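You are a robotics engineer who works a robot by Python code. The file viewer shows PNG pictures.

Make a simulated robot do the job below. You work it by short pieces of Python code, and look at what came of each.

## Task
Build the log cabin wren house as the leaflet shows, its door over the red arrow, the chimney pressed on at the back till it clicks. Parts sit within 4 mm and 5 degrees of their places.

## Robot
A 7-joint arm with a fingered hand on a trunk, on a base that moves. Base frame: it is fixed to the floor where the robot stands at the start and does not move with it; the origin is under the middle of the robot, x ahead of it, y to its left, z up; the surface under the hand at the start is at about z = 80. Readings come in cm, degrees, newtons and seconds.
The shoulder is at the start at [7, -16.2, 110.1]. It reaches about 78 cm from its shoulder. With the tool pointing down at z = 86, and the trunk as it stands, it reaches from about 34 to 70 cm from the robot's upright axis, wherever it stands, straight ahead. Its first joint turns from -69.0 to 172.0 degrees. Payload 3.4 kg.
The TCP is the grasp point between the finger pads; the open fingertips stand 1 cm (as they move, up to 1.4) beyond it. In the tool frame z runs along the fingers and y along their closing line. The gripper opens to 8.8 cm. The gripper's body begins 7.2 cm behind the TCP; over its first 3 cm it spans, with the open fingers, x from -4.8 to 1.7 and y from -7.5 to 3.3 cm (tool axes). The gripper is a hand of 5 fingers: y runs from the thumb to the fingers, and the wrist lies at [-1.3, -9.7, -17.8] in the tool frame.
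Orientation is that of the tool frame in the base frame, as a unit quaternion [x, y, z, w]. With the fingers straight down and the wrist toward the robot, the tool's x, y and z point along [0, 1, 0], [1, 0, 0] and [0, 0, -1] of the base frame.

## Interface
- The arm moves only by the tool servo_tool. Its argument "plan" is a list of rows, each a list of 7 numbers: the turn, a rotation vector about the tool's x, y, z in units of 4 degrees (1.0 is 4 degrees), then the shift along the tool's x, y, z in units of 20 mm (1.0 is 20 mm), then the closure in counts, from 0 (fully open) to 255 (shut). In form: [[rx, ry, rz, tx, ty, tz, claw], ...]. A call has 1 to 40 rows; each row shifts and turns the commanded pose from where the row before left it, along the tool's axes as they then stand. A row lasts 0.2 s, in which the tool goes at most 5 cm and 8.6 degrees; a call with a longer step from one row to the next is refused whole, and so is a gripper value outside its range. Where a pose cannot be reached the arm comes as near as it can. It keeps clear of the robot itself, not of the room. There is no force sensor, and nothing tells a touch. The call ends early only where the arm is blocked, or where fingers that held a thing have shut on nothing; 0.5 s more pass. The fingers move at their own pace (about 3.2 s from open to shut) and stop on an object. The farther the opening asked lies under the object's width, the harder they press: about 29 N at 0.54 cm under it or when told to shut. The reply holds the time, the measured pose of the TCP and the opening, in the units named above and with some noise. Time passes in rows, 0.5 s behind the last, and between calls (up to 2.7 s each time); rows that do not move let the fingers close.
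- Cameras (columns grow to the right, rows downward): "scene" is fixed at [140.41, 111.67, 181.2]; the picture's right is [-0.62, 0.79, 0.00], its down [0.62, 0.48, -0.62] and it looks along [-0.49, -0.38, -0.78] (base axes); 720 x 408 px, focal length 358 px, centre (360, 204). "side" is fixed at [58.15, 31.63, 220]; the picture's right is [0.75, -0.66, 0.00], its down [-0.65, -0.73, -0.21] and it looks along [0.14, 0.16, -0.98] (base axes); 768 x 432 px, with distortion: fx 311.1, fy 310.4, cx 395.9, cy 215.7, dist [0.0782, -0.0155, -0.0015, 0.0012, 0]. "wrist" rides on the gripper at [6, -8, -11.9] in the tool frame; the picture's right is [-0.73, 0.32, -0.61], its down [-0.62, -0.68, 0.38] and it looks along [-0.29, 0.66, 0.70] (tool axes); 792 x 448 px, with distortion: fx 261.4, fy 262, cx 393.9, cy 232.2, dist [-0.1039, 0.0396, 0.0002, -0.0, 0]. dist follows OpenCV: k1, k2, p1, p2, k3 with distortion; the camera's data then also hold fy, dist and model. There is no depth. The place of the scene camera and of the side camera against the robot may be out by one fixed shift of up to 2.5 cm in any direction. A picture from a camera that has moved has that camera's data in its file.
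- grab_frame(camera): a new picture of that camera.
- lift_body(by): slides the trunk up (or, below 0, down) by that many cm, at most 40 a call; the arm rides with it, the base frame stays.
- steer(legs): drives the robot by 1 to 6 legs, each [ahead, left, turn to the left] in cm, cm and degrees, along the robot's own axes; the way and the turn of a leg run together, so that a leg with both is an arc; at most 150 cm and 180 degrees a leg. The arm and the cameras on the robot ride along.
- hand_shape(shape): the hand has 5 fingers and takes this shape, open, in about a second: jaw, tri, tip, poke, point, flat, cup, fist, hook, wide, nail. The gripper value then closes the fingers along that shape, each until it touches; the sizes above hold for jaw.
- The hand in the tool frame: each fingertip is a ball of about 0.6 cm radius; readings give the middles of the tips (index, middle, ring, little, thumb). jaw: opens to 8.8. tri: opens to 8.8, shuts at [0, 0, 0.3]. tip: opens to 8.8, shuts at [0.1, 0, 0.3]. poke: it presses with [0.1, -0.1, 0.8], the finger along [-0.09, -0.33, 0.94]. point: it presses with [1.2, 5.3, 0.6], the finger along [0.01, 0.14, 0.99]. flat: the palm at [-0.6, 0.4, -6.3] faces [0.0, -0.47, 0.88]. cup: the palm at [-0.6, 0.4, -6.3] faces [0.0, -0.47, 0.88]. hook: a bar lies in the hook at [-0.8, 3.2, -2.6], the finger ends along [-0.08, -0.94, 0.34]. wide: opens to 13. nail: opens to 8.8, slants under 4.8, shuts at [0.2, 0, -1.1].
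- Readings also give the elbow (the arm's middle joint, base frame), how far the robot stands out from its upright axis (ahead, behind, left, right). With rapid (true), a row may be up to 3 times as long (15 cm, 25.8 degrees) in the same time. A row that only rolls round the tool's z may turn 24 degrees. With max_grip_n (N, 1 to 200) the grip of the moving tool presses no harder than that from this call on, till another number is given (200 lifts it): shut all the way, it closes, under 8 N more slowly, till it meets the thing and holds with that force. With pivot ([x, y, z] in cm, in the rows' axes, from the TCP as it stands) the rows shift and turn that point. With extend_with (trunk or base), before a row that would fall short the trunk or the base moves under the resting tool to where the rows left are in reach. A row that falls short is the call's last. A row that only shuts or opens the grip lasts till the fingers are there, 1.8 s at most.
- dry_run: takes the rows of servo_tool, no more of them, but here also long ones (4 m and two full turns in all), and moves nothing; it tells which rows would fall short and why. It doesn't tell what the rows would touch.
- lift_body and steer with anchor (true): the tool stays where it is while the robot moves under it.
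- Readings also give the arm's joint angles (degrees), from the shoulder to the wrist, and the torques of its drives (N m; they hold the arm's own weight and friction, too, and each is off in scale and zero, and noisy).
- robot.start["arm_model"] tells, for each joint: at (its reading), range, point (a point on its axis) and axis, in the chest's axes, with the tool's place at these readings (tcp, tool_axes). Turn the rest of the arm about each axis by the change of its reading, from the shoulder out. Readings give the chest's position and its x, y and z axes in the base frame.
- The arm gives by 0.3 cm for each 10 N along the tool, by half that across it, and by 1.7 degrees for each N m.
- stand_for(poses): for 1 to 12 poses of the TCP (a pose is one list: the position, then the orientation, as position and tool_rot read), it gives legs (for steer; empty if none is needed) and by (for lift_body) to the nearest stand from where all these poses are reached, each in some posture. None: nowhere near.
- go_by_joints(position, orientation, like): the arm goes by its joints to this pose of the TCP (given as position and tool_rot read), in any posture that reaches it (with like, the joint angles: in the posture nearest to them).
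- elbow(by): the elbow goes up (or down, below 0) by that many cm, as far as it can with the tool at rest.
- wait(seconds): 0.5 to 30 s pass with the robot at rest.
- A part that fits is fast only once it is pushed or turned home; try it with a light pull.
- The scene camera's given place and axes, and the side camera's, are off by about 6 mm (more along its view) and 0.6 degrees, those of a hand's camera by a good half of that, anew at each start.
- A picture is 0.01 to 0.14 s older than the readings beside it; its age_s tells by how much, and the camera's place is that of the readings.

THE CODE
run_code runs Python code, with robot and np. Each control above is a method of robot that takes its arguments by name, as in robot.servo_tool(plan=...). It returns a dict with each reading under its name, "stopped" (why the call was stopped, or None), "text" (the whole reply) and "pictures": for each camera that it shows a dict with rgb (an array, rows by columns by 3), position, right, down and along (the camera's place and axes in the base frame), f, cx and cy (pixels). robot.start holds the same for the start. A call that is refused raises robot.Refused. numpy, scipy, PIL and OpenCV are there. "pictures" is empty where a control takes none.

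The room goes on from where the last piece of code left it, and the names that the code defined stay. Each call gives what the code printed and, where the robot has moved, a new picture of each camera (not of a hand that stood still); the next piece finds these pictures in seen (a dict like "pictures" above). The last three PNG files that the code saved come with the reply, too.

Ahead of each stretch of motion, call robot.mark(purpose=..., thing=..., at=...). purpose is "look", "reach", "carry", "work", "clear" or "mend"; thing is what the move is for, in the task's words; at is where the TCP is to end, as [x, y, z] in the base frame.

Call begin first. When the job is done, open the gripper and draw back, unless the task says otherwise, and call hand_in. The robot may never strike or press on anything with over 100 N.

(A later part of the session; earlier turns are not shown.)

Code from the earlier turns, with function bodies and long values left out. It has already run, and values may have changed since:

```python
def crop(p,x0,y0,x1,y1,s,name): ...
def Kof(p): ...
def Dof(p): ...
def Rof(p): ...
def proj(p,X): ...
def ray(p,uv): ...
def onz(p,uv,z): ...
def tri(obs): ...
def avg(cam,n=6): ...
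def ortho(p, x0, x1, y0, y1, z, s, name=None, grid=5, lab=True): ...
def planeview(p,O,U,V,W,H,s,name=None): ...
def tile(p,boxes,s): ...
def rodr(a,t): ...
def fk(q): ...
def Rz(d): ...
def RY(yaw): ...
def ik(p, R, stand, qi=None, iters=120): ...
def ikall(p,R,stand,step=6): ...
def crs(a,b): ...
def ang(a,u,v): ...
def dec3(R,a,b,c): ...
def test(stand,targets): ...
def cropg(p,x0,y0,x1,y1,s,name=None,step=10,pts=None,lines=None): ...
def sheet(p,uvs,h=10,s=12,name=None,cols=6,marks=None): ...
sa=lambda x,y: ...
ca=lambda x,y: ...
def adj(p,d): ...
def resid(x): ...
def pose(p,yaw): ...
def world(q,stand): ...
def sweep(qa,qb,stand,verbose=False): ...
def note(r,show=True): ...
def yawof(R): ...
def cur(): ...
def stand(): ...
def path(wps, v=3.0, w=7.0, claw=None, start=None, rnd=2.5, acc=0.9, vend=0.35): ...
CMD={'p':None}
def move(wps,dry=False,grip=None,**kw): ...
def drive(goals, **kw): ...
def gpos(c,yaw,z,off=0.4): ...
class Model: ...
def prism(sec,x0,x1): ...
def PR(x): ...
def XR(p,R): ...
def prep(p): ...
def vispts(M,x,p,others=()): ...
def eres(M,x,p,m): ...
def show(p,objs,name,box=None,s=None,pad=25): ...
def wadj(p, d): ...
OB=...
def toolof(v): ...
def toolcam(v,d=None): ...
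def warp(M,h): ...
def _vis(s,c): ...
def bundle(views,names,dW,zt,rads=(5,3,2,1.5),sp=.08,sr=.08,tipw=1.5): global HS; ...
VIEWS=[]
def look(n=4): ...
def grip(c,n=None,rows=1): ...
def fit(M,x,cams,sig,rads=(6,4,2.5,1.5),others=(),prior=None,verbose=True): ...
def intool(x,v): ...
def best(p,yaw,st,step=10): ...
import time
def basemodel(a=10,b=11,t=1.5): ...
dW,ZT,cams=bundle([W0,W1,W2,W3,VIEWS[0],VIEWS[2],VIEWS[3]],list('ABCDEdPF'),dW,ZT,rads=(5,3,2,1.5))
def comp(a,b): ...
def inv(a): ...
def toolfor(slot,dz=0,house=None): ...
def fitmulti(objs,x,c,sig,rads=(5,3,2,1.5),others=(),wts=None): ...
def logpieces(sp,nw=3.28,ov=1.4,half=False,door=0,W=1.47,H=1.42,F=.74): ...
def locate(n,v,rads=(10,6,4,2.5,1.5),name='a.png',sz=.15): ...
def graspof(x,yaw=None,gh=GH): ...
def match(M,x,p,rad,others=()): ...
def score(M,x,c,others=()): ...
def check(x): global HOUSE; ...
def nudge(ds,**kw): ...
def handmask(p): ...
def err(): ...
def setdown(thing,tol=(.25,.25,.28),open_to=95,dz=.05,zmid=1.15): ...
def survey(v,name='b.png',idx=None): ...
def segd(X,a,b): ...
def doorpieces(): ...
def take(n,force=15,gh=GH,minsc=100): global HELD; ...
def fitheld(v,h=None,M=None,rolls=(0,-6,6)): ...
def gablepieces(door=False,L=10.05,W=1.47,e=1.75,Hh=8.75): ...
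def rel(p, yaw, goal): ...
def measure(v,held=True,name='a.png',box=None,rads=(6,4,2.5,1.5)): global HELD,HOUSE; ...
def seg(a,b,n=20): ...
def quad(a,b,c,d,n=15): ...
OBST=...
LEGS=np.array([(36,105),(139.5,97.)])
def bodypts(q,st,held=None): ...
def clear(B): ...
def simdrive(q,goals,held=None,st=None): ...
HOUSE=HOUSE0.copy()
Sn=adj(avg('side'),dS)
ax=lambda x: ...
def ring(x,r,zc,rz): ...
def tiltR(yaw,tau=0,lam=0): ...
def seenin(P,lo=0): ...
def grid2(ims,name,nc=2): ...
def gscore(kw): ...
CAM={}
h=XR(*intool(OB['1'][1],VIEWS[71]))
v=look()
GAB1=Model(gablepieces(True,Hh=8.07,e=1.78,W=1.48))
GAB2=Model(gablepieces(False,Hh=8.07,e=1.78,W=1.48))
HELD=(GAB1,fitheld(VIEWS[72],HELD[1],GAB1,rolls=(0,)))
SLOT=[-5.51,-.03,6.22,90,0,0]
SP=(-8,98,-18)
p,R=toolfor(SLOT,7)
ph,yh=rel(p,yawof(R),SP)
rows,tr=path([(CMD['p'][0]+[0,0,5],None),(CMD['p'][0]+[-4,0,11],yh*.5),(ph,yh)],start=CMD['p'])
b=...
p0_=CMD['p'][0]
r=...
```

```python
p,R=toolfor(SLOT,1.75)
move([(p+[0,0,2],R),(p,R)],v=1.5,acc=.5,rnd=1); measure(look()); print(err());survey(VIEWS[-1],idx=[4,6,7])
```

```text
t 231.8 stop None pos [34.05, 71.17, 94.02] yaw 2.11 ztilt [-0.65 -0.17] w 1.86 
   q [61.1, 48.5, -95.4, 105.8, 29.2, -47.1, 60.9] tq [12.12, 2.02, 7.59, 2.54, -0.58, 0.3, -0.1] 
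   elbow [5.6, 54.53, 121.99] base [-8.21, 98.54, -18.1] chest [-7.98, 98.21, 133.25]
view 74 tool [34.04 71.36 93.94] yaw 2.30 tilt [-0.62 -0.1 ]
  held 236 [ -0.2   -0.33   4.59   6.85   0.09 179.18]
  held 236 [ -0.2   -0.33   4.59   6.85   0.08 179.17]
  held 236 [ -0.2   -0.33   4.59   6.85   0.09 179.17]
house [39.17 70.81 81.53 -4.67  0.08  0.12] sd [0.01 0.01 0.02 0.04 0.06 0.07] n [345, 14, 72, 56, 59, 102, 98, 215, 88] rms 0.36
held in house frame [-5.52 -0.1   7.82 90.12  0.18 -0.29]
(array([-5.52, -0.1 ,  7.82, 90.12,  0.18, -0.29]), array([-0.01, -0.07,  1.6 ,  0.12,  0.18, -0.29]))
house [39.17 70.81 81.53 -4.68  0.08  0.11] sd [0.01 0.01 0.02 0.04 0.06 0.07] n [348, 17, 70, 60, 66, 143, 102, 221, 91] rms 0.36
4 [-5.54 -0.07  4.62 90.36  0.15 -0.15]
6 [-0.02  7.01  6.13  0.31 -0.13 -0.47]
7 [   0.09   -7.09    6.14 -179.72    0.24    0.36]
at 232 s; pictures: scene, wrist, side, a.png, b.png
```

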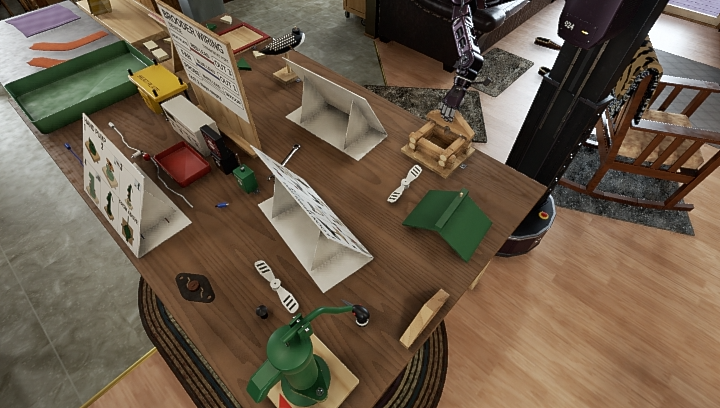

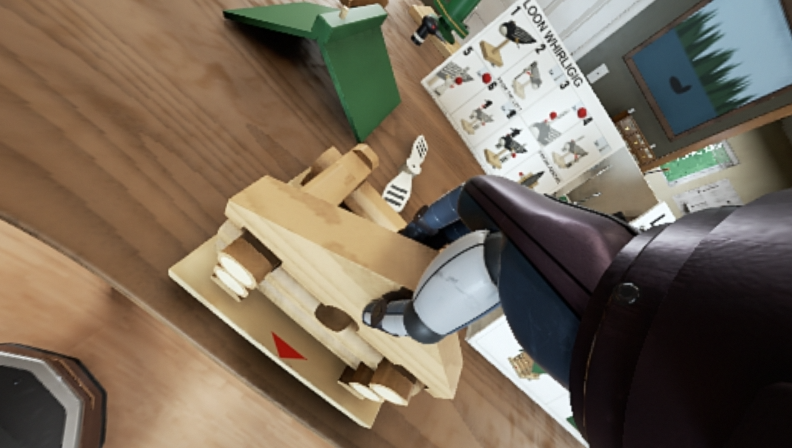

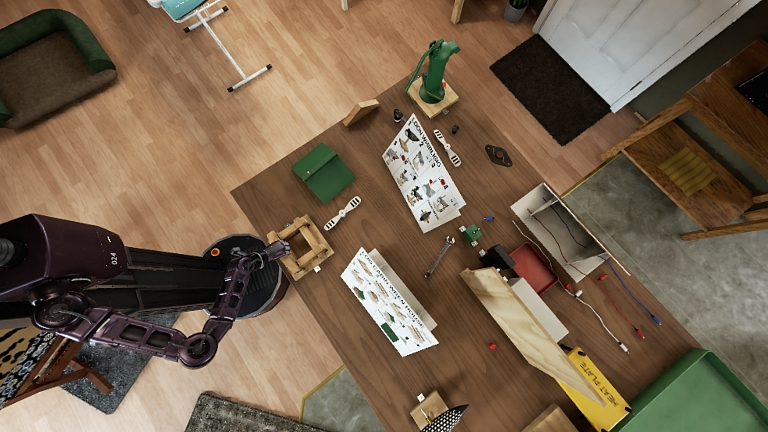

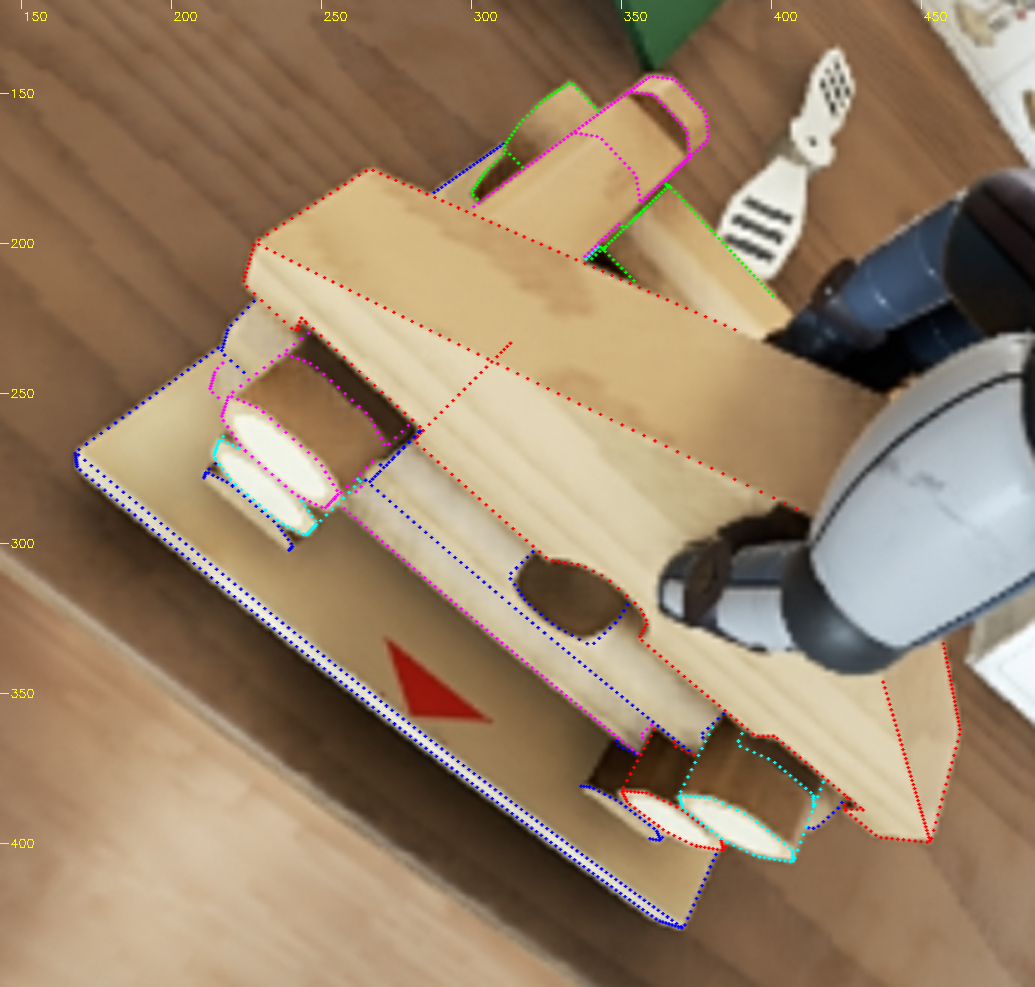

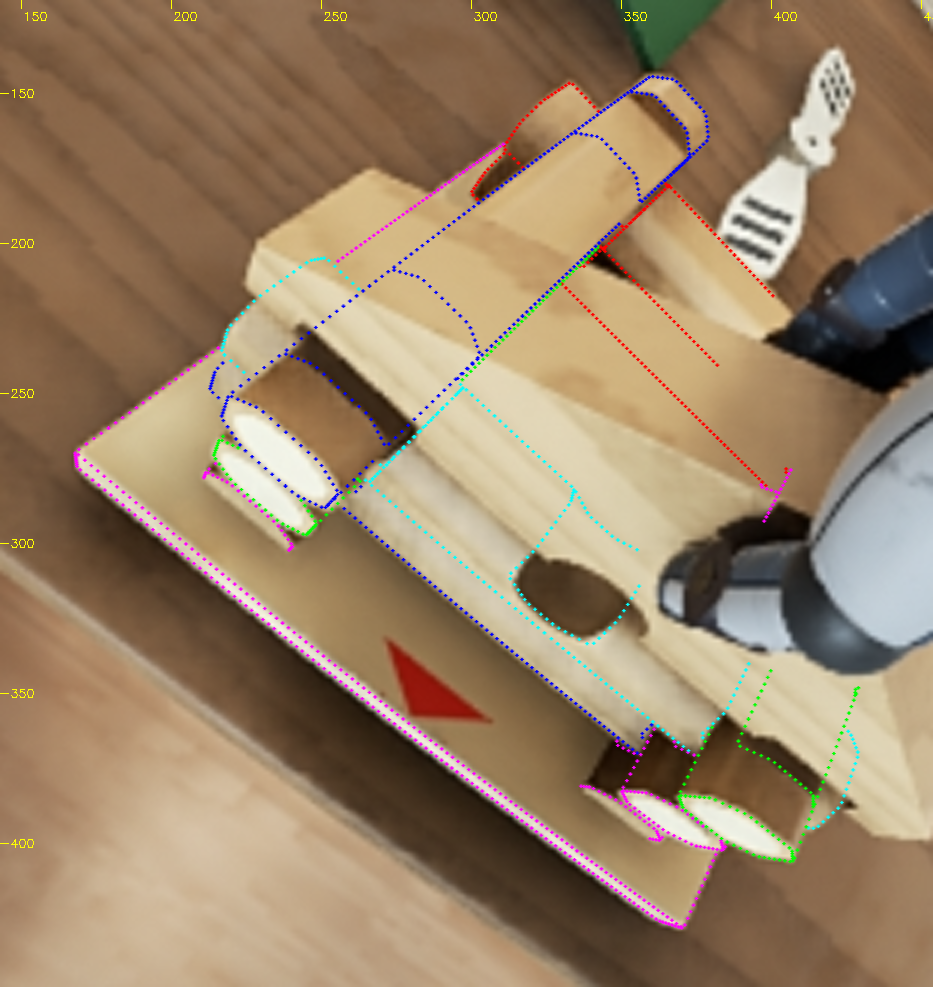

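```python
SLOT=[-5.49,-.06,6.18,90.25,0,0]
print(setdown('door gable',open_to=88))
```

```text
t 232.9 stop None pos [34.09, 71.22, 92.51] yaw 2.27 ztilt [-0.9   0.23] w 1.93 
   q [59.4, 47.3, -95.4, 102.9, 28.5, -45.0, 60.8] tq [12.48, 2.17, 7.3, 2.49, -0.59, 0.27, -0.03] 
   elbow [5.82, 55.27, 121.28] base [-8.2, 98.53, -18.1] chest [-7.99, 98.2, 133.25]
view 75 tool [34.22 71.25 92.34] yaw 2.35 tilt [-0.93  0.29]
  held 203 [ -0.2   -0.31   4.6    6.82   0.   178.8 ]
  held 203 [ -0.2   -0.31   4.6    6.81   0.02 178.81]
  held 203 [ -0.2   -0.31   4.6    6.82   0.01 178.82]
house [39.25 70.67 81.47 -4.58  0.09  0.08] sd [0.01 0.01 0.02 0.04 0.06 0.07] n [350, 14, 72, 63, 62, 85, 92, 222, 78] rms 0.39
held in house frame [-5.42 -0.03  6.26 90.1  -0.13 -0.34]
t 234.2 stop None pos [34.1, 71.21, 92.49] yaw 2.35 ztilt [-0.9   0.22] w 5.63 
   q [59.4, 47.3, -95.4, 102.8, 28.5, -44.9, 60.8] tq [12.12, 2.28, 6.94, 2.18, -0.48, 0.25, -0.09] 
   elbow [5.82, 55.27, 121.28] base [-8.2, 98.54, -18.1] chest [-8.0, 98.21, 133.25]
   tips [[0.48, 3.55, 0.34], [-0.97, 3.43, 0.27], [-2.26, 3.51, 0.15], [-3.48, 3.6, -0.97], [0.06, -3.64, 0.19]]
view 76 tool [34.24 71.24 92.32] yaw 2.38 tilt [-0.91  0.29]
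fit [33.82 71.05 87.63 85.61  0.29 -0.14] sd [0.02 0.02 0.03 0.14 0.28 0.19] n [237] rms 0.22
house [39.25 70.67 81.47 -4.62  0.12  0.06] sd [0.01 0.01 0.02 0.04 0.06 0.07] n [355, 14, 75, 63, 63, 66, 90, 213, 78] rms 0.39
placed at [-5.45 -0.05  6.15 90.23  0.35 -0.25]
True
at 234 s; pictures: scene, wrist, side, a.png
```

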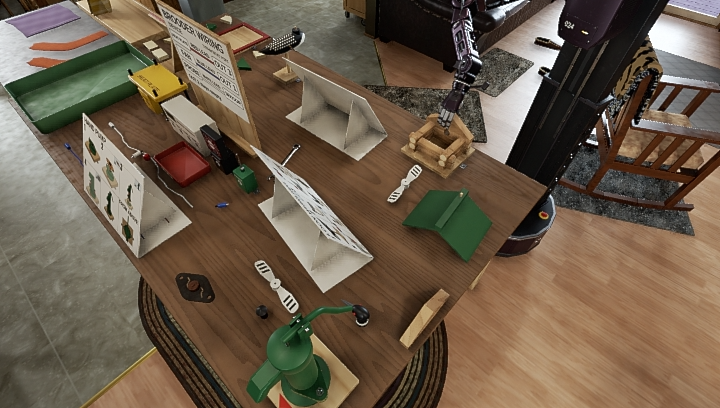

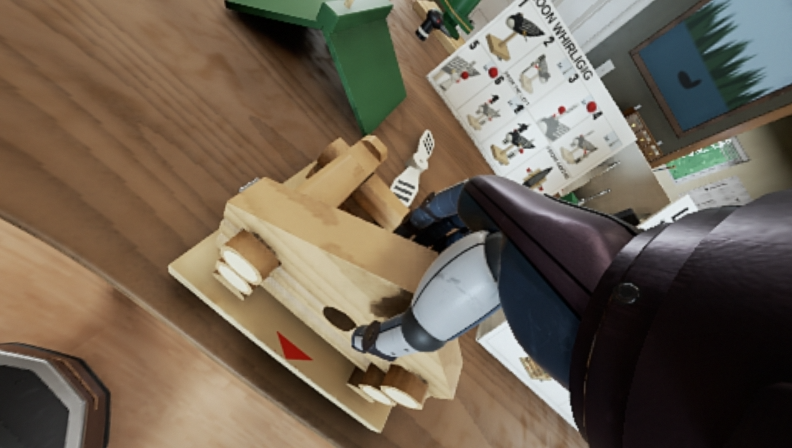

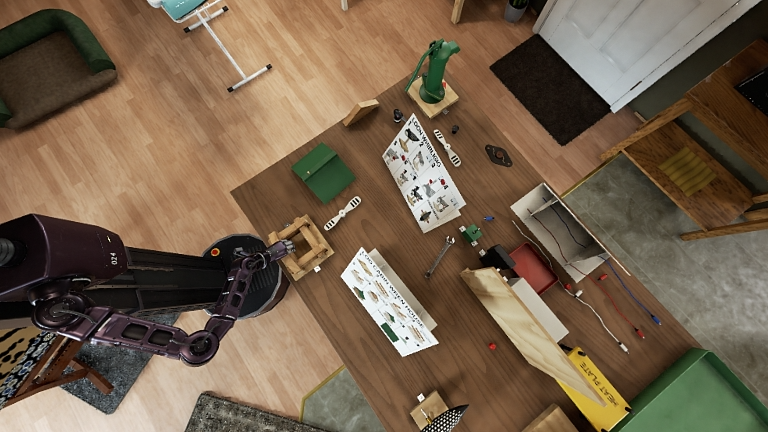

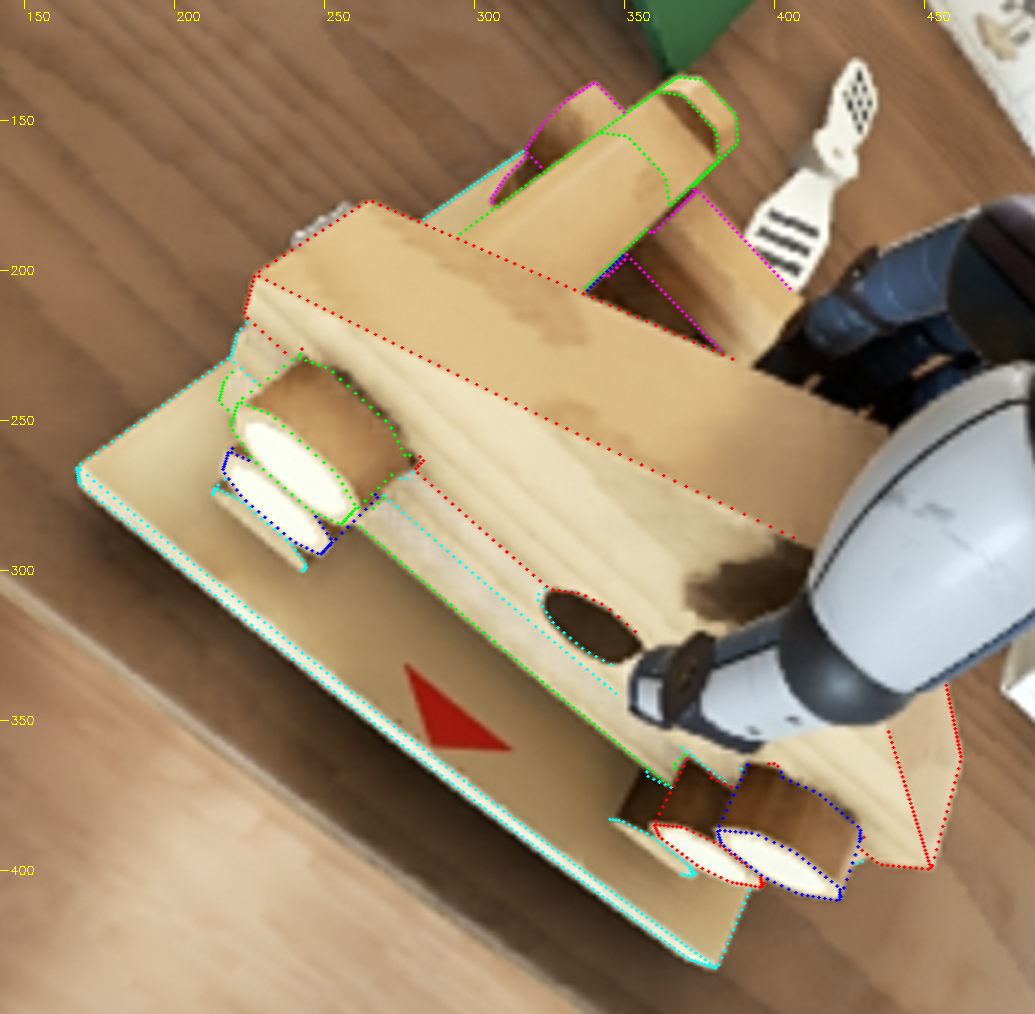

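```python
GG=np.array([-.2,-.28,4.55,6,0,180])
OBST['gab1']=(np.vstack([seg([33,61,89.4],[33.8,71,95.7]),seg([34.6,81,89.4],[33.8,71,95.7])]),1.5)
pg,Rg=graspof(OB['2'][1],-90,GG);print(pg,yawof(Rg))
pb,Rb=PR(comp(comp(HOUSE,[5.5,0,6.15,90,0,0]),inv(GG)))
Z=stand()[3];t0=time.time()
def okst(s): return np.linalg.norm(LEGS-np.array(s[:2]),axis=1).min()>33 and (s[1]>120-(s[0]-30)*.075 or s[0]<21)
def scan(tg,xs,ys,hs,Zs,n=8,key=None):
    o=[]
    for Z in Zs:
      for X in xs:
        for Y in ys:
            if not okst((X,Y)): continue
            for H in hs:
                m=[]
                for p,R in tg:
                    m.append(best(p,R,(X,Y,H,Z),20)[0])
                    if m[-1]<8: break
                o.append((min(m),(X,Y,H,Z),np.round(m)))
    o.sort(key=key or (lambda a:-a[0]))
    for a in o[:n]: print(a[1],a[2])
    return o
print('G2');o=scan([(pg,Rg)],[70,85,100],[135,150],[-45,-60,-75,-90],[Z],24)
print('back');o=scan([(pb,Rb),(pb+[0,0,7],Rb)],[55,65,72,80],[120,126,134],[-60,-75,-90],[Z],14)
print(time.time()-t0)
```

```text
[100.53 102.56  84.7 ] -87.94191702999281
G2
(100, 150, -90, 133.25) [21.]
(70, 150, -45, 133.25) [19.]
(70, 150, -60, 133.25) [17.]
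(100, 150, -75, 133.25) [16.]
(85, 150, -75, 133.25) [16.]
(100, 150, -60, 133.25) [16.]
(85, 150, -60, 133.25) [15.]
(85, 150, -90, 133.25) [14.]
(100, 150, -45, 133.25) [14.]
(85, 150, -45, 133.25) [12.]
(70, 135, -45, 133.25) [7.]
(70, 135, -60, 133.25) [4.]
(85, 135, -75, 133.25) [2.]
(85, 135, -90, 133.25) [2.]
(70, 135, -75, 133.25) [1.]
(70, 135, -90, 133.25) [-1]
(70, 150, -75, 133.25) [-1]
(70, 150, -90, 133.25) [-1]
(85, 135, -45, 133.25) [-1]
(85, 135, -60, 133.25) [-1]
(100, 135, -45, 133.25) [-1]
(100, 135, -60, 133.25) [-1]
(100, 135, -75, 133.25) [-1]
(100, 135, -90, 133.25) [-1]
back
(72, 120, -75, 133.25) [19. 19.]
(65, 126, -60, 133.25) [19. 18.]
(72, 120, -60, 133.25) [22. 17.]
(65, 126, -75, 133.25) [18. 17.]
(72, 120, -90, 133.25) [16. 16.]
(55, 134, -60, 133.25) [14. 17.]
(72, 126, -60, 133.25) [12. 14.]
(65, 126, -90, 133.25) [10. 13.]
(72, 126, -75, 133.25) [ 9. 13.]
(80, 120, -75, 133.25) [8.]
(80, 120, -60, 133.25) [7.]
(55, 134, -75, 133.25) [-1]
(55, 134, -90, 133.25) [-1]
(65, 134, -60, 133.25) [-1]
0.12775897979736328
at 234 s; pictures: none, as the robot has not moved
```

```python
def best(p,yaw,st,step=10):
    s=[a for a in ikall(p,RY(yaw) if np.isscalar(yaw) else yaw,st,step) if a[2][1]<100 and a[2][5]<-8 and 70<a[1]<130]
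    return max(s,key=lambda a:a[0]) if s else (-1,0,np.zeros(7),np.zeros(3))
print('G2');o=scan([(pg,Rg)],[64,72,85,100],[126,135,150],[-45,-60,-75,-90],[Z],24)
print('back');o=scan([(pb,Rb),(pb+[0,0,7],Rb)],[58,62,66,70],[120,124,128,132],[-60,-75,-90],[Z,125],10)
pr=np.array([67.8,91.4,89.5]);ps_=np.array([39.2,70.7,97.5])
print('back+roof -90');o=scan([(pb,Rb),(pb+[0,0,7],Rb),(pr,-85),(pr+[0,0,16],-85)],[58,62,66,70],[120,124,128,132],[-60,-75,-90],[Z,125],6)
print('back+roof +90');o=scan([(pb,Rb),(pb+[0,0,7],Rb),(pr,95),(pr+[0,0,16],95)],[58,62,66,70],[120,124,128,132],[-15,-30,-45,-60],[Z,125],6)
print('roof +90');o=scan([(pr,95),(pr+[0,0,16],95)],[5,15,25,35,45,55,65],[100,115,125,132,139],[15,0,-15,-30,-45],[Z],16)
print('place +90');o=scan([(ps_,90),(ps_+[0,0,8],90)],[-5,3,10,18,25],[100,115,125,132,139],[0,-15,-30,-45,-60],[Z],16)
```

```text
G2
(100, 150, -90, 133.25) [21.]
(64, 150, -45, 133.25) [21.]
(72, 150, -60, 133.25) [18.]
(72, 150, -45, 133.25) [18.]
(100, 150, -75, 133.25) [16.]
(85, 150, -75, 133.25) [16.]
(100, 150, -60, 133.25) [16.]
(85, 150, -60, 133.25) [15.]
(100, 150, -45, 133.25) [14.]
(85, 150, -90, 133.25) [13.]
(85, 150, -45, 133.25) [12.]
(64, 135, -45, 133.25) [11.]
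(72, 135, -60, 133.25) [7.]
(72, 135, -45, 133.25) [5.]
(85, 135, -75, 133.25) [2.]
(85, 135, -90, 133.25) [2.]
(72, 126, -45, 133.25) [2.]
(64, 126, -45, 133.25) [2.]
(72, 135, -75, 133.25) [1.]
(64, 135, -60, 133.25) [1.]
(64, 126, -60, 133.25) [-1]
(64, 126, -75, 133.25) [-1]
(64, 126, -90, 133.25) [-1]
(64, 135, -75, 133.25) [-1]
back
(66, 120, -60, 133.25) [24. 24.]
(66, 120, -75, 133.25) [25. 23.]
(70, 120, -60, 133.25) [23. 22.]
(66, 120, -90, 133.25) [23. 21.]
(70, 120, -75, 133.25) [20. 20.]
(66, 124, -60, 133.25) [20. 19.]
(66, 124, -75, 133.25) [20. 19.]
(62, 128, -60, 133.25) [20. 18.]
(70, 124, -60, 133.25) [18. 18.]
(66, 120, -75, 125) [22. 18.]
back+roof -90
(66, 132, -75, 125) [4.]
(58, 132, -75, 125) [14. 12.  3.]
(62, 128, -90, 125) [12. 11.  3.]
(66, 120, -60, 125) [23.  3.]
(62, 132, -75, 125) [10. 11.  2.]
(66, 128, -90, 125) [10. 10.  2.]
back+roof +90
(62, 128, -60, 133.25) [20. 18. 20. 16.]
(66, 128, -60, 133.25) [15. 16. 21. 13.]
(66, 124, -60, 133.25) [20. 19. 18. 12.]
(66, 120, -60, 133.25) [24. 24. 17. 11.]
(58, 132, -45, 133.25) [17. 16. 20. 11.]
(62, 132, -60, 133.25) [11. 13. 17. 10.]
roof +90
(55, 132, -45, 133.25) [20. 13.]
(45, 139, 0, 133.25) [8.]
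(55, 139, 0, 133.25) [8.]
(65, 139, -15, 133.25) [7.]
(55, 139, -45, 133.25) [7.]
(65, 132, -15, 133.25) [5.]
(45, 139, -30, 133.25) [5.]
(65, 125, -45, 133.25) [27.  5.]
(45, 139, 15, 133.25) [4.]
(65, 125, -15, 133.25) [4.]
(55, 132, 0, 133.25) [2.]
(65, 139, -30, 133.25) [9. 2.]
(65, 139, -45, 133.25) [9. 1.]
(55, 139, -30, 133.25) [10.  1.]
(55, 132, -30, 133.25) [22.  1.]
(5, 125, 15, 133.25) [-1]
place +90
(3, 100, -30, 133.25) [20. 18.]
(3, 100, 0, 133.25) [22. 18.]
(3, 100, -15, 133.25) [22. 18.]
(-5, 100, -15, 133.25) [17. 16.]
(3, 100, -45, 133.25) [16. 15.]
(-5, 100, 0, 133.25) [21. 14.]
(-5, 100, -30, 133.25) [13. 13.]
(3, 115, -15, 133.25) [6.]
(3, 100, -60, 133.25) [1.]
(-5, 100, -45, 133.25) [-1]
(-5, 100, -60, 133.25) [-1]
(-5, 115, 0, 133.25) [-1]
(-5, 115, -15, 133.25) [-1]
(-5, 115, -30, 133.25) [-1]
(-5, 115, -45, 133.25) [-1]
(-5, 115, -60, 133.25) [-1]
at 234 s; pictures: none, as the robot has not moved
```

```python
print(onz(Sn,[(271,66),(228,91),(225,9),(186,31)],2),onz(Sn,[(180,22),(200,5),(163,10)],85))
for s in [(100,150,-90),(95,155,-85),(85,155,-75),(75,152,-60),(64,150,-45),(66,152,-55),(60,146,-50),(58,143,-50),(70,155,-60)]:
    for Z_ in (Z,125):
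        b=best(pg,Rg,s+(Z_,));print(s,Z_,round(b[0]),b[1],b[2].round())
print()
for s in [(62,128,-60),(64,126,-65),(66,122,-70),(64,126,-80)]:
    for p,R in [(pb,Rb),(pr,95),(pr+[0,0,16],95),(pr+[-15,-5,16],0),(ps_+[0,0,8],-90),(ps_,-90)]:
        b=best(p,R,s+(Z,));print(s,round(b[0]),b[1],b[2].round(),b[3].round())
```

```text
[[ 97.35 219.14   2.  ]
 [ 59.99 222.66   2.  ]
 [100.67 281.22   2.  ]
 [ 66.24 283.74   2.  ]] [[ 64.25 192.88  85.  ]
 [ 76.96 194.75  85.  ]
 [ 61.96 203.12  85.  ]]
(100, 150, -90) 133.25 21 100 [  63.   15. -117.   85.   18.  -60.  107.]
(100, 150, -90) 125 16 110 [  79.   16. -124.  100.   28.  -65.  112.]
(95, 155, -85) 133.25 27 100 [  63.   10. -114.   70.   25.  -54.  102.]
(95, 155, -85) 125 21 110 [  78.   13. -121.   87.   35.  -60.  107.]
(85, 155, -75) 133.25 24 100 [  63.    4. -114.   60.   31.  -57.  105.]
(85, 155, -75) 125 18 120 [  83.    5. -129.   78.   45.  -59.  116.]
(75, 152, -60) 133.25 22 110 [  66.    3. -122.   57.   41.  -59.  117.]
(75, 152, -60) 125 17 120 [  82.    6. -128.   76.   51.  -64.  123.]
(64, 150, -45) 133.25 23 110 [  64.    0. -119.   37.   51.  -58.  112.]
(64, 150, -45) 125 16 120 [  80.    7. -126.   62.   59.  -65.  120.]
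(66, 152, -55) 133.25 -1 0 [0. 0. 0. 0. 0. 0. 0.]
(66, 152, -55) 125 19 120 [  78.   -4. -127.   51.   61.  -61.  112.]
(60, 146, -50) 133.25 -1 0 [0. 0. 0. 0. 0. 0. 0.]
(60, 146, -50) 125 13 110 [  74.   -9. -119.   44.   58.  -68.  111.]
(58, 143, -50) 133.25 -1 0 [0. 0. 0. 0. 0. 0. 0.]
(58, 143, -50) 125 9 100 [  70.  -14. -112.   37.   51.  -71.  108.]
(70, 155, -60) 133.25 -1 0 [0. 0. 0. 0. 0. 0. 0.]
(70, 155, -60) 125 20 120 [  78.   -3. -127.   52.   60.  -58.  108.]

(62, 128, -60) 23 110 [  45.   68.  -76.   55.  137.  -58. -102.] [ 33.  91. 124.]
(62, 128, -60) 20 120 [  77.   34. -127.   88.  123.  -58. -121.] [ 51.  84. 126.]
(62, 128, -60) 16 120 [ 104.   40. -131.  108.  133.  -65. -113.] [ 48.  83. 138.]
(62, 128, -60) 19 110 [ 54.  98. -81. 125. 109. -37. -50.] [ 24.  99. 135.]
(62, 128, -60) 34 110 [ 60.  99. -85. 110.  48. -43.  65.] [ 24. 100. 134.]
(62, 128, -60) 42 120 [ 34.  91. -73. 102.  32. -34.  82.] [ 26.  97. 132.]
(64, 126, -65) 24 110 [  49.   67.  -81.   58.  136.  -57. -101.] [ 32.  91. 124.]
(64, 126, -65) 18 120 [  78.   30. -129.   91.  121.  -56. -119.] [ 51.  83. 126.]
(64, 126, -65) 17 120 [ 104.   37. -130.  111.  132.  -63. -111.] [ 48.  83. 138.]
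(64, 126, -65) 17 90 [-44.  75.  29. 127.  98. -56. -45.] [ 24. 103. 127.]
(64, 126, -65) 32 110 [ 48.  97. -73. 112.  48. -42.  65.] [ 24. 100. 134.]
(64, 126, -65) 40 110 [-22.  84. -11. 104.  35. -38.  70.] [ 25.  99. 129.]
(66, 122, -70) 28 110 [ 49.  69. -82.  68. 133. -53. -99.] [ 31.  90. 124.]
(66, 122, -70) 22 110 [  72.   31. -121.   98.  109.  -59. -110.] [ 49.  81. 123.]
(66, 122, -70) 17 120 [ 104.   33. -130.  119.  129.  -59. -106.] [ 48.  80. 138.]
(66, 122, -70) 12 80 [-34.  67.  24. 132.  93. -66. -44.] [ 25. 104. 123.]
(66, 122, -70) 27 110 [ 48.  97. -74. 117.  45. -43.  65.] [ 24. 100. 135.]
(66, 122, -70) 35 100 [-29.  77.   1. 109.  35. -44.  60.] [ 25. 100. 126.]
(64, 126, -80) 21 110 [  66.   45. -100.   46.  140.  -60. -103.] [ 34.  92. 123.]
(64, 126, -80) 17 120 [  78.   10. -130.   79.  127.  -62. -126.] [ 51.  86. 125.]
(64, 126, -80) 12 120 [ 100.   17. -124.   99.  135.  -69. -116.] [ 48.  86. 137.]
(64, 126, -80) 23 90 [ 53.  72. -69. 121.  98. -54. -42.] [ 23. 101. 127.]
(64, 126, -80) 31 100 [ 80.  74. -98. 106.  50. -50.  59.] [ 23. 100. 131.]
(64, 126, -80) 39 110 [  75.   68. -108.   98.   37.  -39.   72.] [ 24.  98. 129.]
at 234 s; pictures: none, as the robot has not moved
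```

```python
S2=(77,152,-62);p0_=CMD['p'][0]
ph,yh=rel([100.4,104.5,99],-88,S2);print(ph,yh)
b=best(ph,yh,stand());print(b);G=[(14,137,-38),S2];simdrive(b[2],G)
robot.mark(purpose='reach',thing='plain gable',at=pg.tolist())
r=move([(p0_+[0,0,5.5],None),(p0_+[1,1,7],-5),(ph,yh)],v=3.5,w=8.3,rnd=1.5,acc=.7)
if not r['stopped']:
    r=drive(G);v=look();x=locate('2',v)
```

```text
[41.8  80.22 99.  ] -44.083445383048655
(np.float64(10.204328790449907), np.int64(120), array([  91.41,    9.32, -126.79,   91.71,   53.14,  -70.8 ,  125.94]), array([ 22.1 ,  68.53, 132.33]))
{'pump': 14.9, 'leaf2': 21.8, 'roof': 8.0, 'gab2': 9.6, 'house': 8.5, 'gab1': 8.0, 'leg': 5.7} extent [ -7. 100.] [ 77. 152.]
t 237.1 stop None pos [41.69, 80.26, 99.2] yaw -43.95 ztilt [-0.06 -0.15] w 5.6 
   q [82.4, 14.8, -112.8, 92.6, 45.2, -80.6, 117.7] tq [14.98, 0.43, 7.13, 0.9, -0.78, -0.2, -0.12] 
   elbow [20.75, 66.73, 128.28] base [-8.21, 98.54, -18.1] chest [-7.99, 98.31, 133.13]
legs [[1.2, 44.7, -19.9], [29.2, 58.3, -24.0]]
t 243.4 stop None pos [100.04, 104.08, 99.09] yaw -87.71 ztilt [-0.12  0.11] w 5.6 
   q [82.4, 14.9, -112.7, 92.5, 45.1, -80.5, 117.6] tq [15.41, -0.85, 6.65, 1.0, -0.67, -0.23, -0.02] 
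   elbow [75.46, 108.75, 128.36] base [76.84, 151.8, -61.8] chest [76.78, 151.44, 133.17]
view 77 tool [100.13 104.14  99.06] yaw -87.71 tilt [-0.15  0.19]
fit [100.67 103.14  80.04  -3.67  -0.    -0.01] sd [0.02 0.02 0.06 0.09 0.05 0.05] n [367] rms 0.16
in tool [  0.55   1.08  19.01   5.95   0.16 179.81]
at 243 s; pictures: scene, wrist, side, a.png
```

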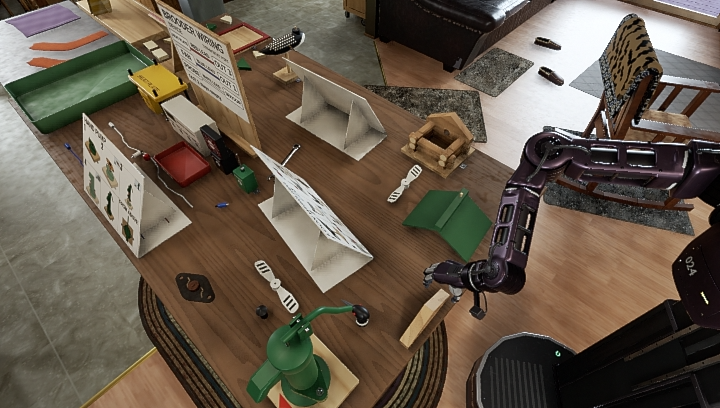

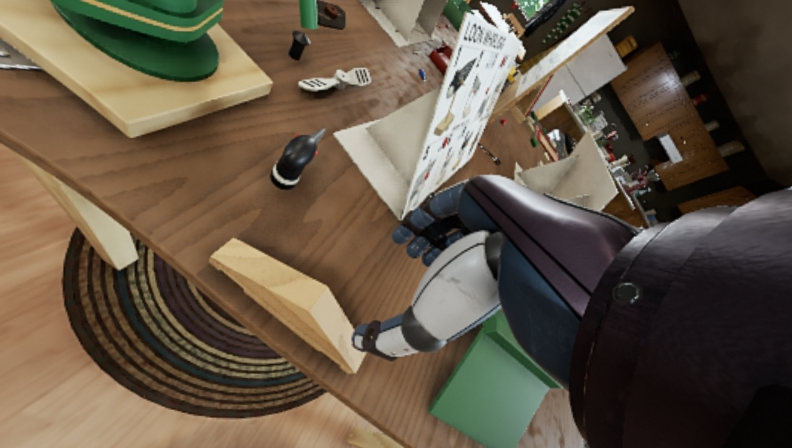

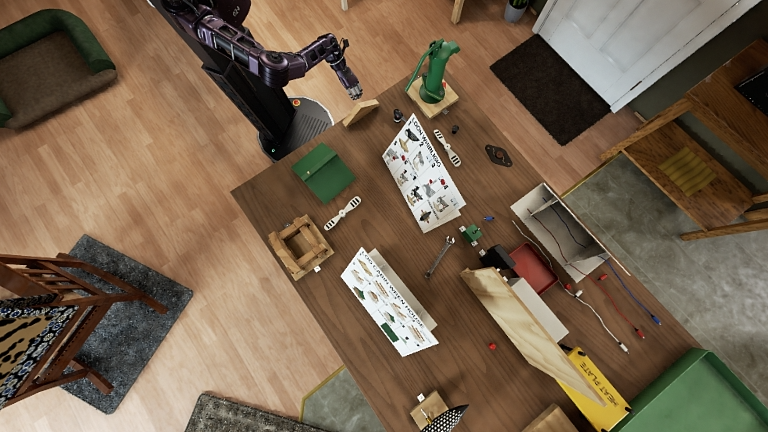

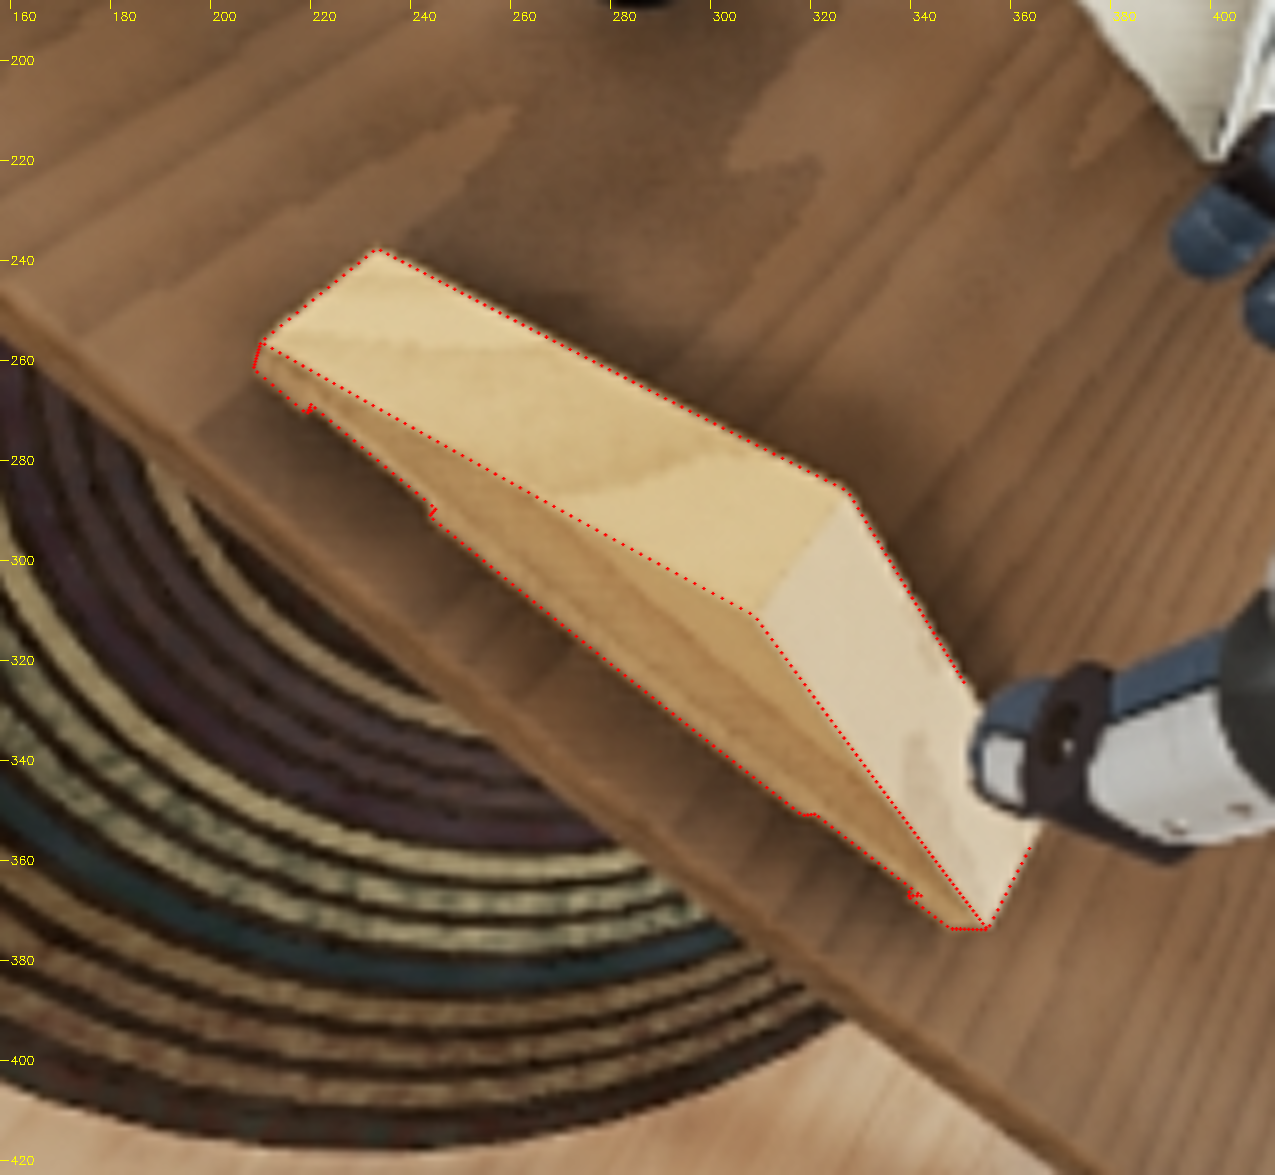

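```python
pg,Rg=graspof(np.r_[OB['2'][1][:2],80.12,OB['2'][1][3:]],-90,GG)
robot.mark(purpose='reach',thing='plain gable',at=pg.tolist())
move([(pg+[0,0,6],Rg),(pg,Rg)],v=2.2,rnd=1.2,acc=.6,dry=True)
r=move([(pg+[0,0,6],Rg),(pg,Rg)],v=2.2,rnd=1.2,acc=.6)
v=look();x=locate('2',v,rads=(6,4,2.5,1.5));h=XR(*intool(x,v))
if not r['stopped'] and np.abs(h[:3]-GG[:3]).max()<.4:
    grip(255,18)
    v=look();HELD=(GAB2,fitheld(v,h,GAB2,rolls=(0,-3,3)));show(toolcam(v),[HELD],'b.png',pad=30)
```

```text
10 every row is in reach
fingertips at the last pose, as now bent (base frame): [[101.4, 99.4, 84.5], [99.9, 99.4, 84.4], [98.6, 99.2, 84.7], [97.4, 99.1, 85.8], [100.6, 106.4, 84.5]]
t 245.7 stop None pos [100.85, 102.68, 84.71] yaw -87.71 ztilt [ 0.   -0.11] w 5.6 
   q [65.1, 4.8, -118.9, 61.6, 36.4, -62.4, 116.9] tq [15.29, -1.05, 5.08, 0.46, -0.73, -0.25, 0.0] 
   elbow [78.75, 113.54, 118.81] base [76.85, 151.8, -61.8] chest [76.74, 151.46, 133.15]
view 78 tool [100.98 102.76  84.62] yaw -87.73 tilt [ 0.03 -0.02]
fit [100.79 103.1   80.05  -3.7   -0.    -0.02] sd [0.01 0.01 0.02 0.06 0.05 0.05] n [290] rms 0.24
in tool [  -0.18   -0.34    4.57    5.97   -0.03 -180.  ]
t 247.8 stop None pos [100.86, 102.71, 84.67] yaw -87.82 ztilt [ 0.   -0.23] w 2.42 
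   q [65.1, 4.8, -118.9, 61.7, 36.3, -62.5, 117.1] tq [15.96, -1.17, 5.11, 0.48, -0.67, -0.29, -0.04] 
   elbow [78.81, 113.42, 118.75] base [76.85, 151.8, -61.8] chest [76.74, 151.44, 133.15]
   tips [[0.57, 1.7, 0.36], [-0.85, 1.57, 0.26], [-2.33, 1.37, 0.02], [-3.59, 3.22, -0.97], [0.07, -2.14, 0.26]]
view 79 tool [100.99 102.8   84.58] yaw -87.77 tilt [ 0.05 -0.05]
  held 272 [  -0.1    -0.27    4.52    7.9    -0.23 -179.73]
  held 272 [  -0.1    -0.27    4.52    7.89   -0.21 -179.7 ]
  held 272 [  -0.1    -0.27    4.52    7.9    -0.23 -179.72]
at 248 s; pictures: scene, wrist, side, a.png, b.png
```

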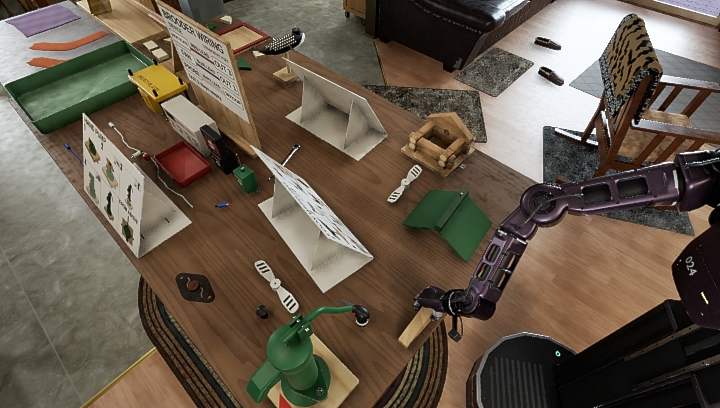

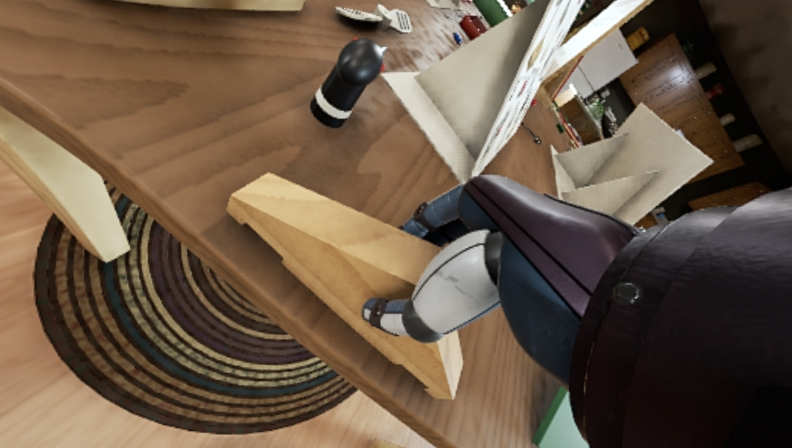

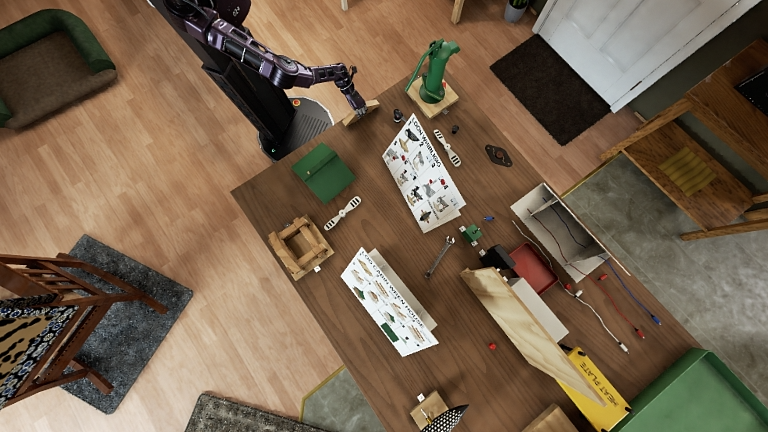

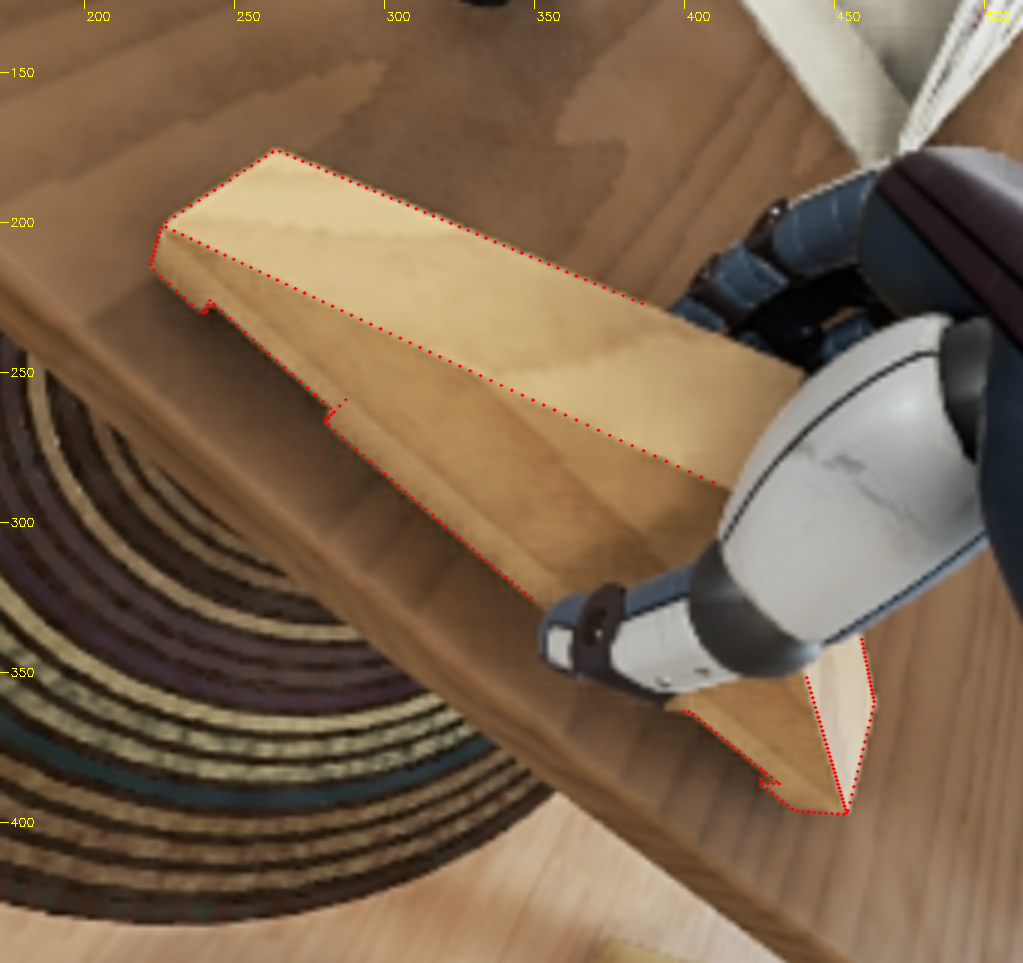

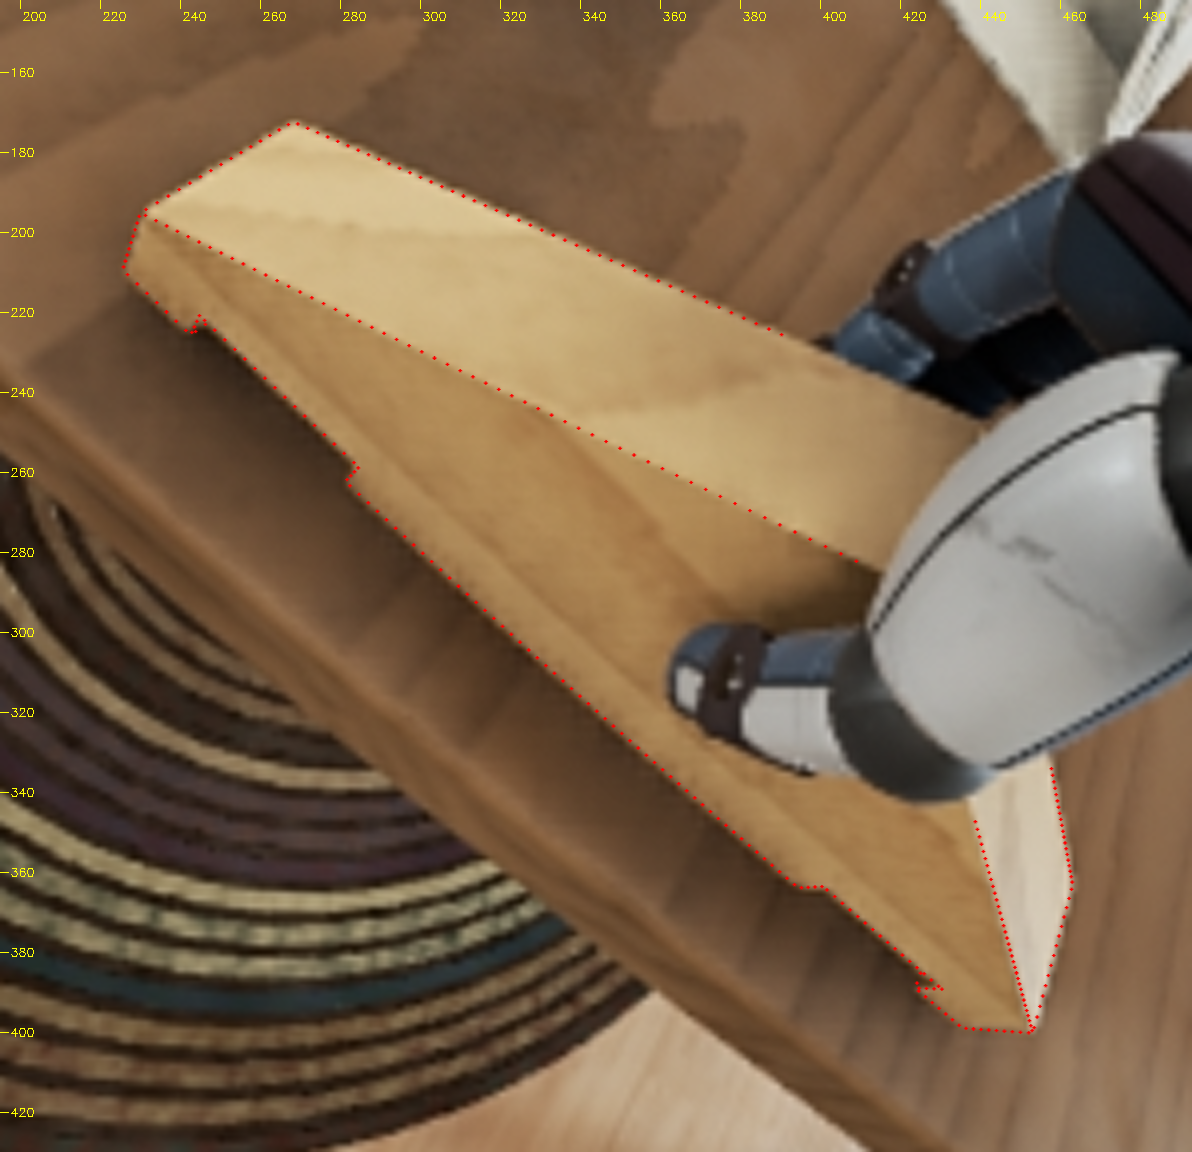

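```python
SLOT=[5.51,-.02,6.17,90,0,0];SP=(63.5,125.5,-62);OBST.pop('gab2',None)
p,R=toolfor(SLOT,8.5);ph,yh=rel(p,yawof(R),SP);print(p,ph,yh)
b=best(ph,yh,stand());print(b);simdrive(b[2],[SP],HELD)
p0_=CMD['p'][0];wps=[(p0_+[0,0,5],None),(p0_+[-7,-1,14],-72),(ph,yh)]
move(wps,v=3.5,w=7,acc=.6,dry=True)
rows,tr=path(wps,start=CMD['p'],v=3.5,w=7,acc=.6)
for P_,R_ in tr[::2]:
    b=best(P_,R_,stand());c=clear(bodypts(b[2],stand(),HELD));print(P_.round(),round(b[0]),b[2].round(),[round(c[k],1) for k in ('pump','leaf2','roof')])
```

```text
[ 45.02  70.28 100.65] [ 58.36  96.18 100.65] 3.392096722689559
(np.float64(22.456943400788298), np.int64(110), array([ 65.77,  80.43, -92.2 ,  74.67, 135.29, -58.54, -92.72]), array([ 42.73, 117.24, 129.81]))
{'leaf1': 12.4, 'roof': 4.2, 'house': 6.6, 'gab1': 6.3, 'leg': 3.3} extent [ 64. 126.] [ 76. 150.]
21 every row is in reach
fingertips at the last pose, as now bent (base frame): [[59.8, 96.9, 100.5], [59.8, 95.4, 100.5], [59.7, 94.0, 100.8], [61.6, 92.8, 101.8], [56.1, 96.2, 100.6]]
[101. 103.  85.] 20 [  68.    4. -123.   63.   40.  -61.  119.] [np.float64(14.8), np.float64(18.5), np.float64(17.0)]
[101. 103.  88.] 16 [  76.    3. -131.   70.   46.  -61.  125.] [np.float64(12.8), np.float64(18.7), np.float64(16.0)]
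[ 99. 102.  92.] 18 [  83.   11. -129.   85.   43.  -63.  123.] [np.float64(11.9), np.float64(18.9), np.float64(13.0)]
[ 95. 102.  98.] 18 [  91.   23. -129.  101.   39.  -62.  117.] [np.float64(13.9), np.float64(20.0), np.float64(9.1)]
[ 89. 101.  99.] 24 [  86.   43. -119.  110.   31.  -57.   95.] [np.float64(19.6), np.float64(21.5), np.float64(4.8)]
[ 82. 100.  99.] 31 [ 70.  61. -99. 113.  36. -46.  61.] [np.float64(26.4), np.float64(24.1), np.float64(3.1)]
[ 76.  99. 100.] 35 [ 38.  70. -59. 109.  60. -42.  14.] [np.float64(33.7), np.float64(27.4), np.float64(3.1)]
[ 70.  98. 100.] 43 [ 44.  78. -67. 101.  96. -36. -30.] [np.float64(40.1), np.float64(31.1), np.float64(3.5)]
[ 64.  97. 100.] 37 [ 71.  81. -99.  89. 127. -42. -71.] [np.float64(45.7), np.float64(35.0), np.float64(3.8)]
[ 60.  96. 101.] 28 [ 67.  81. -94.  79. 134. -53. -87.] [np.float64(49.2), np.float64(37.6), np.float64(4.1)]
[ 58.  96. 101.] 22 [ 66.  80. -92.  75. 135. -59. -93.] [np.float64(50.7), np.float64(38.8), np.float64(4.2)]
at 248 s; pictures: scene, wrist, side
```

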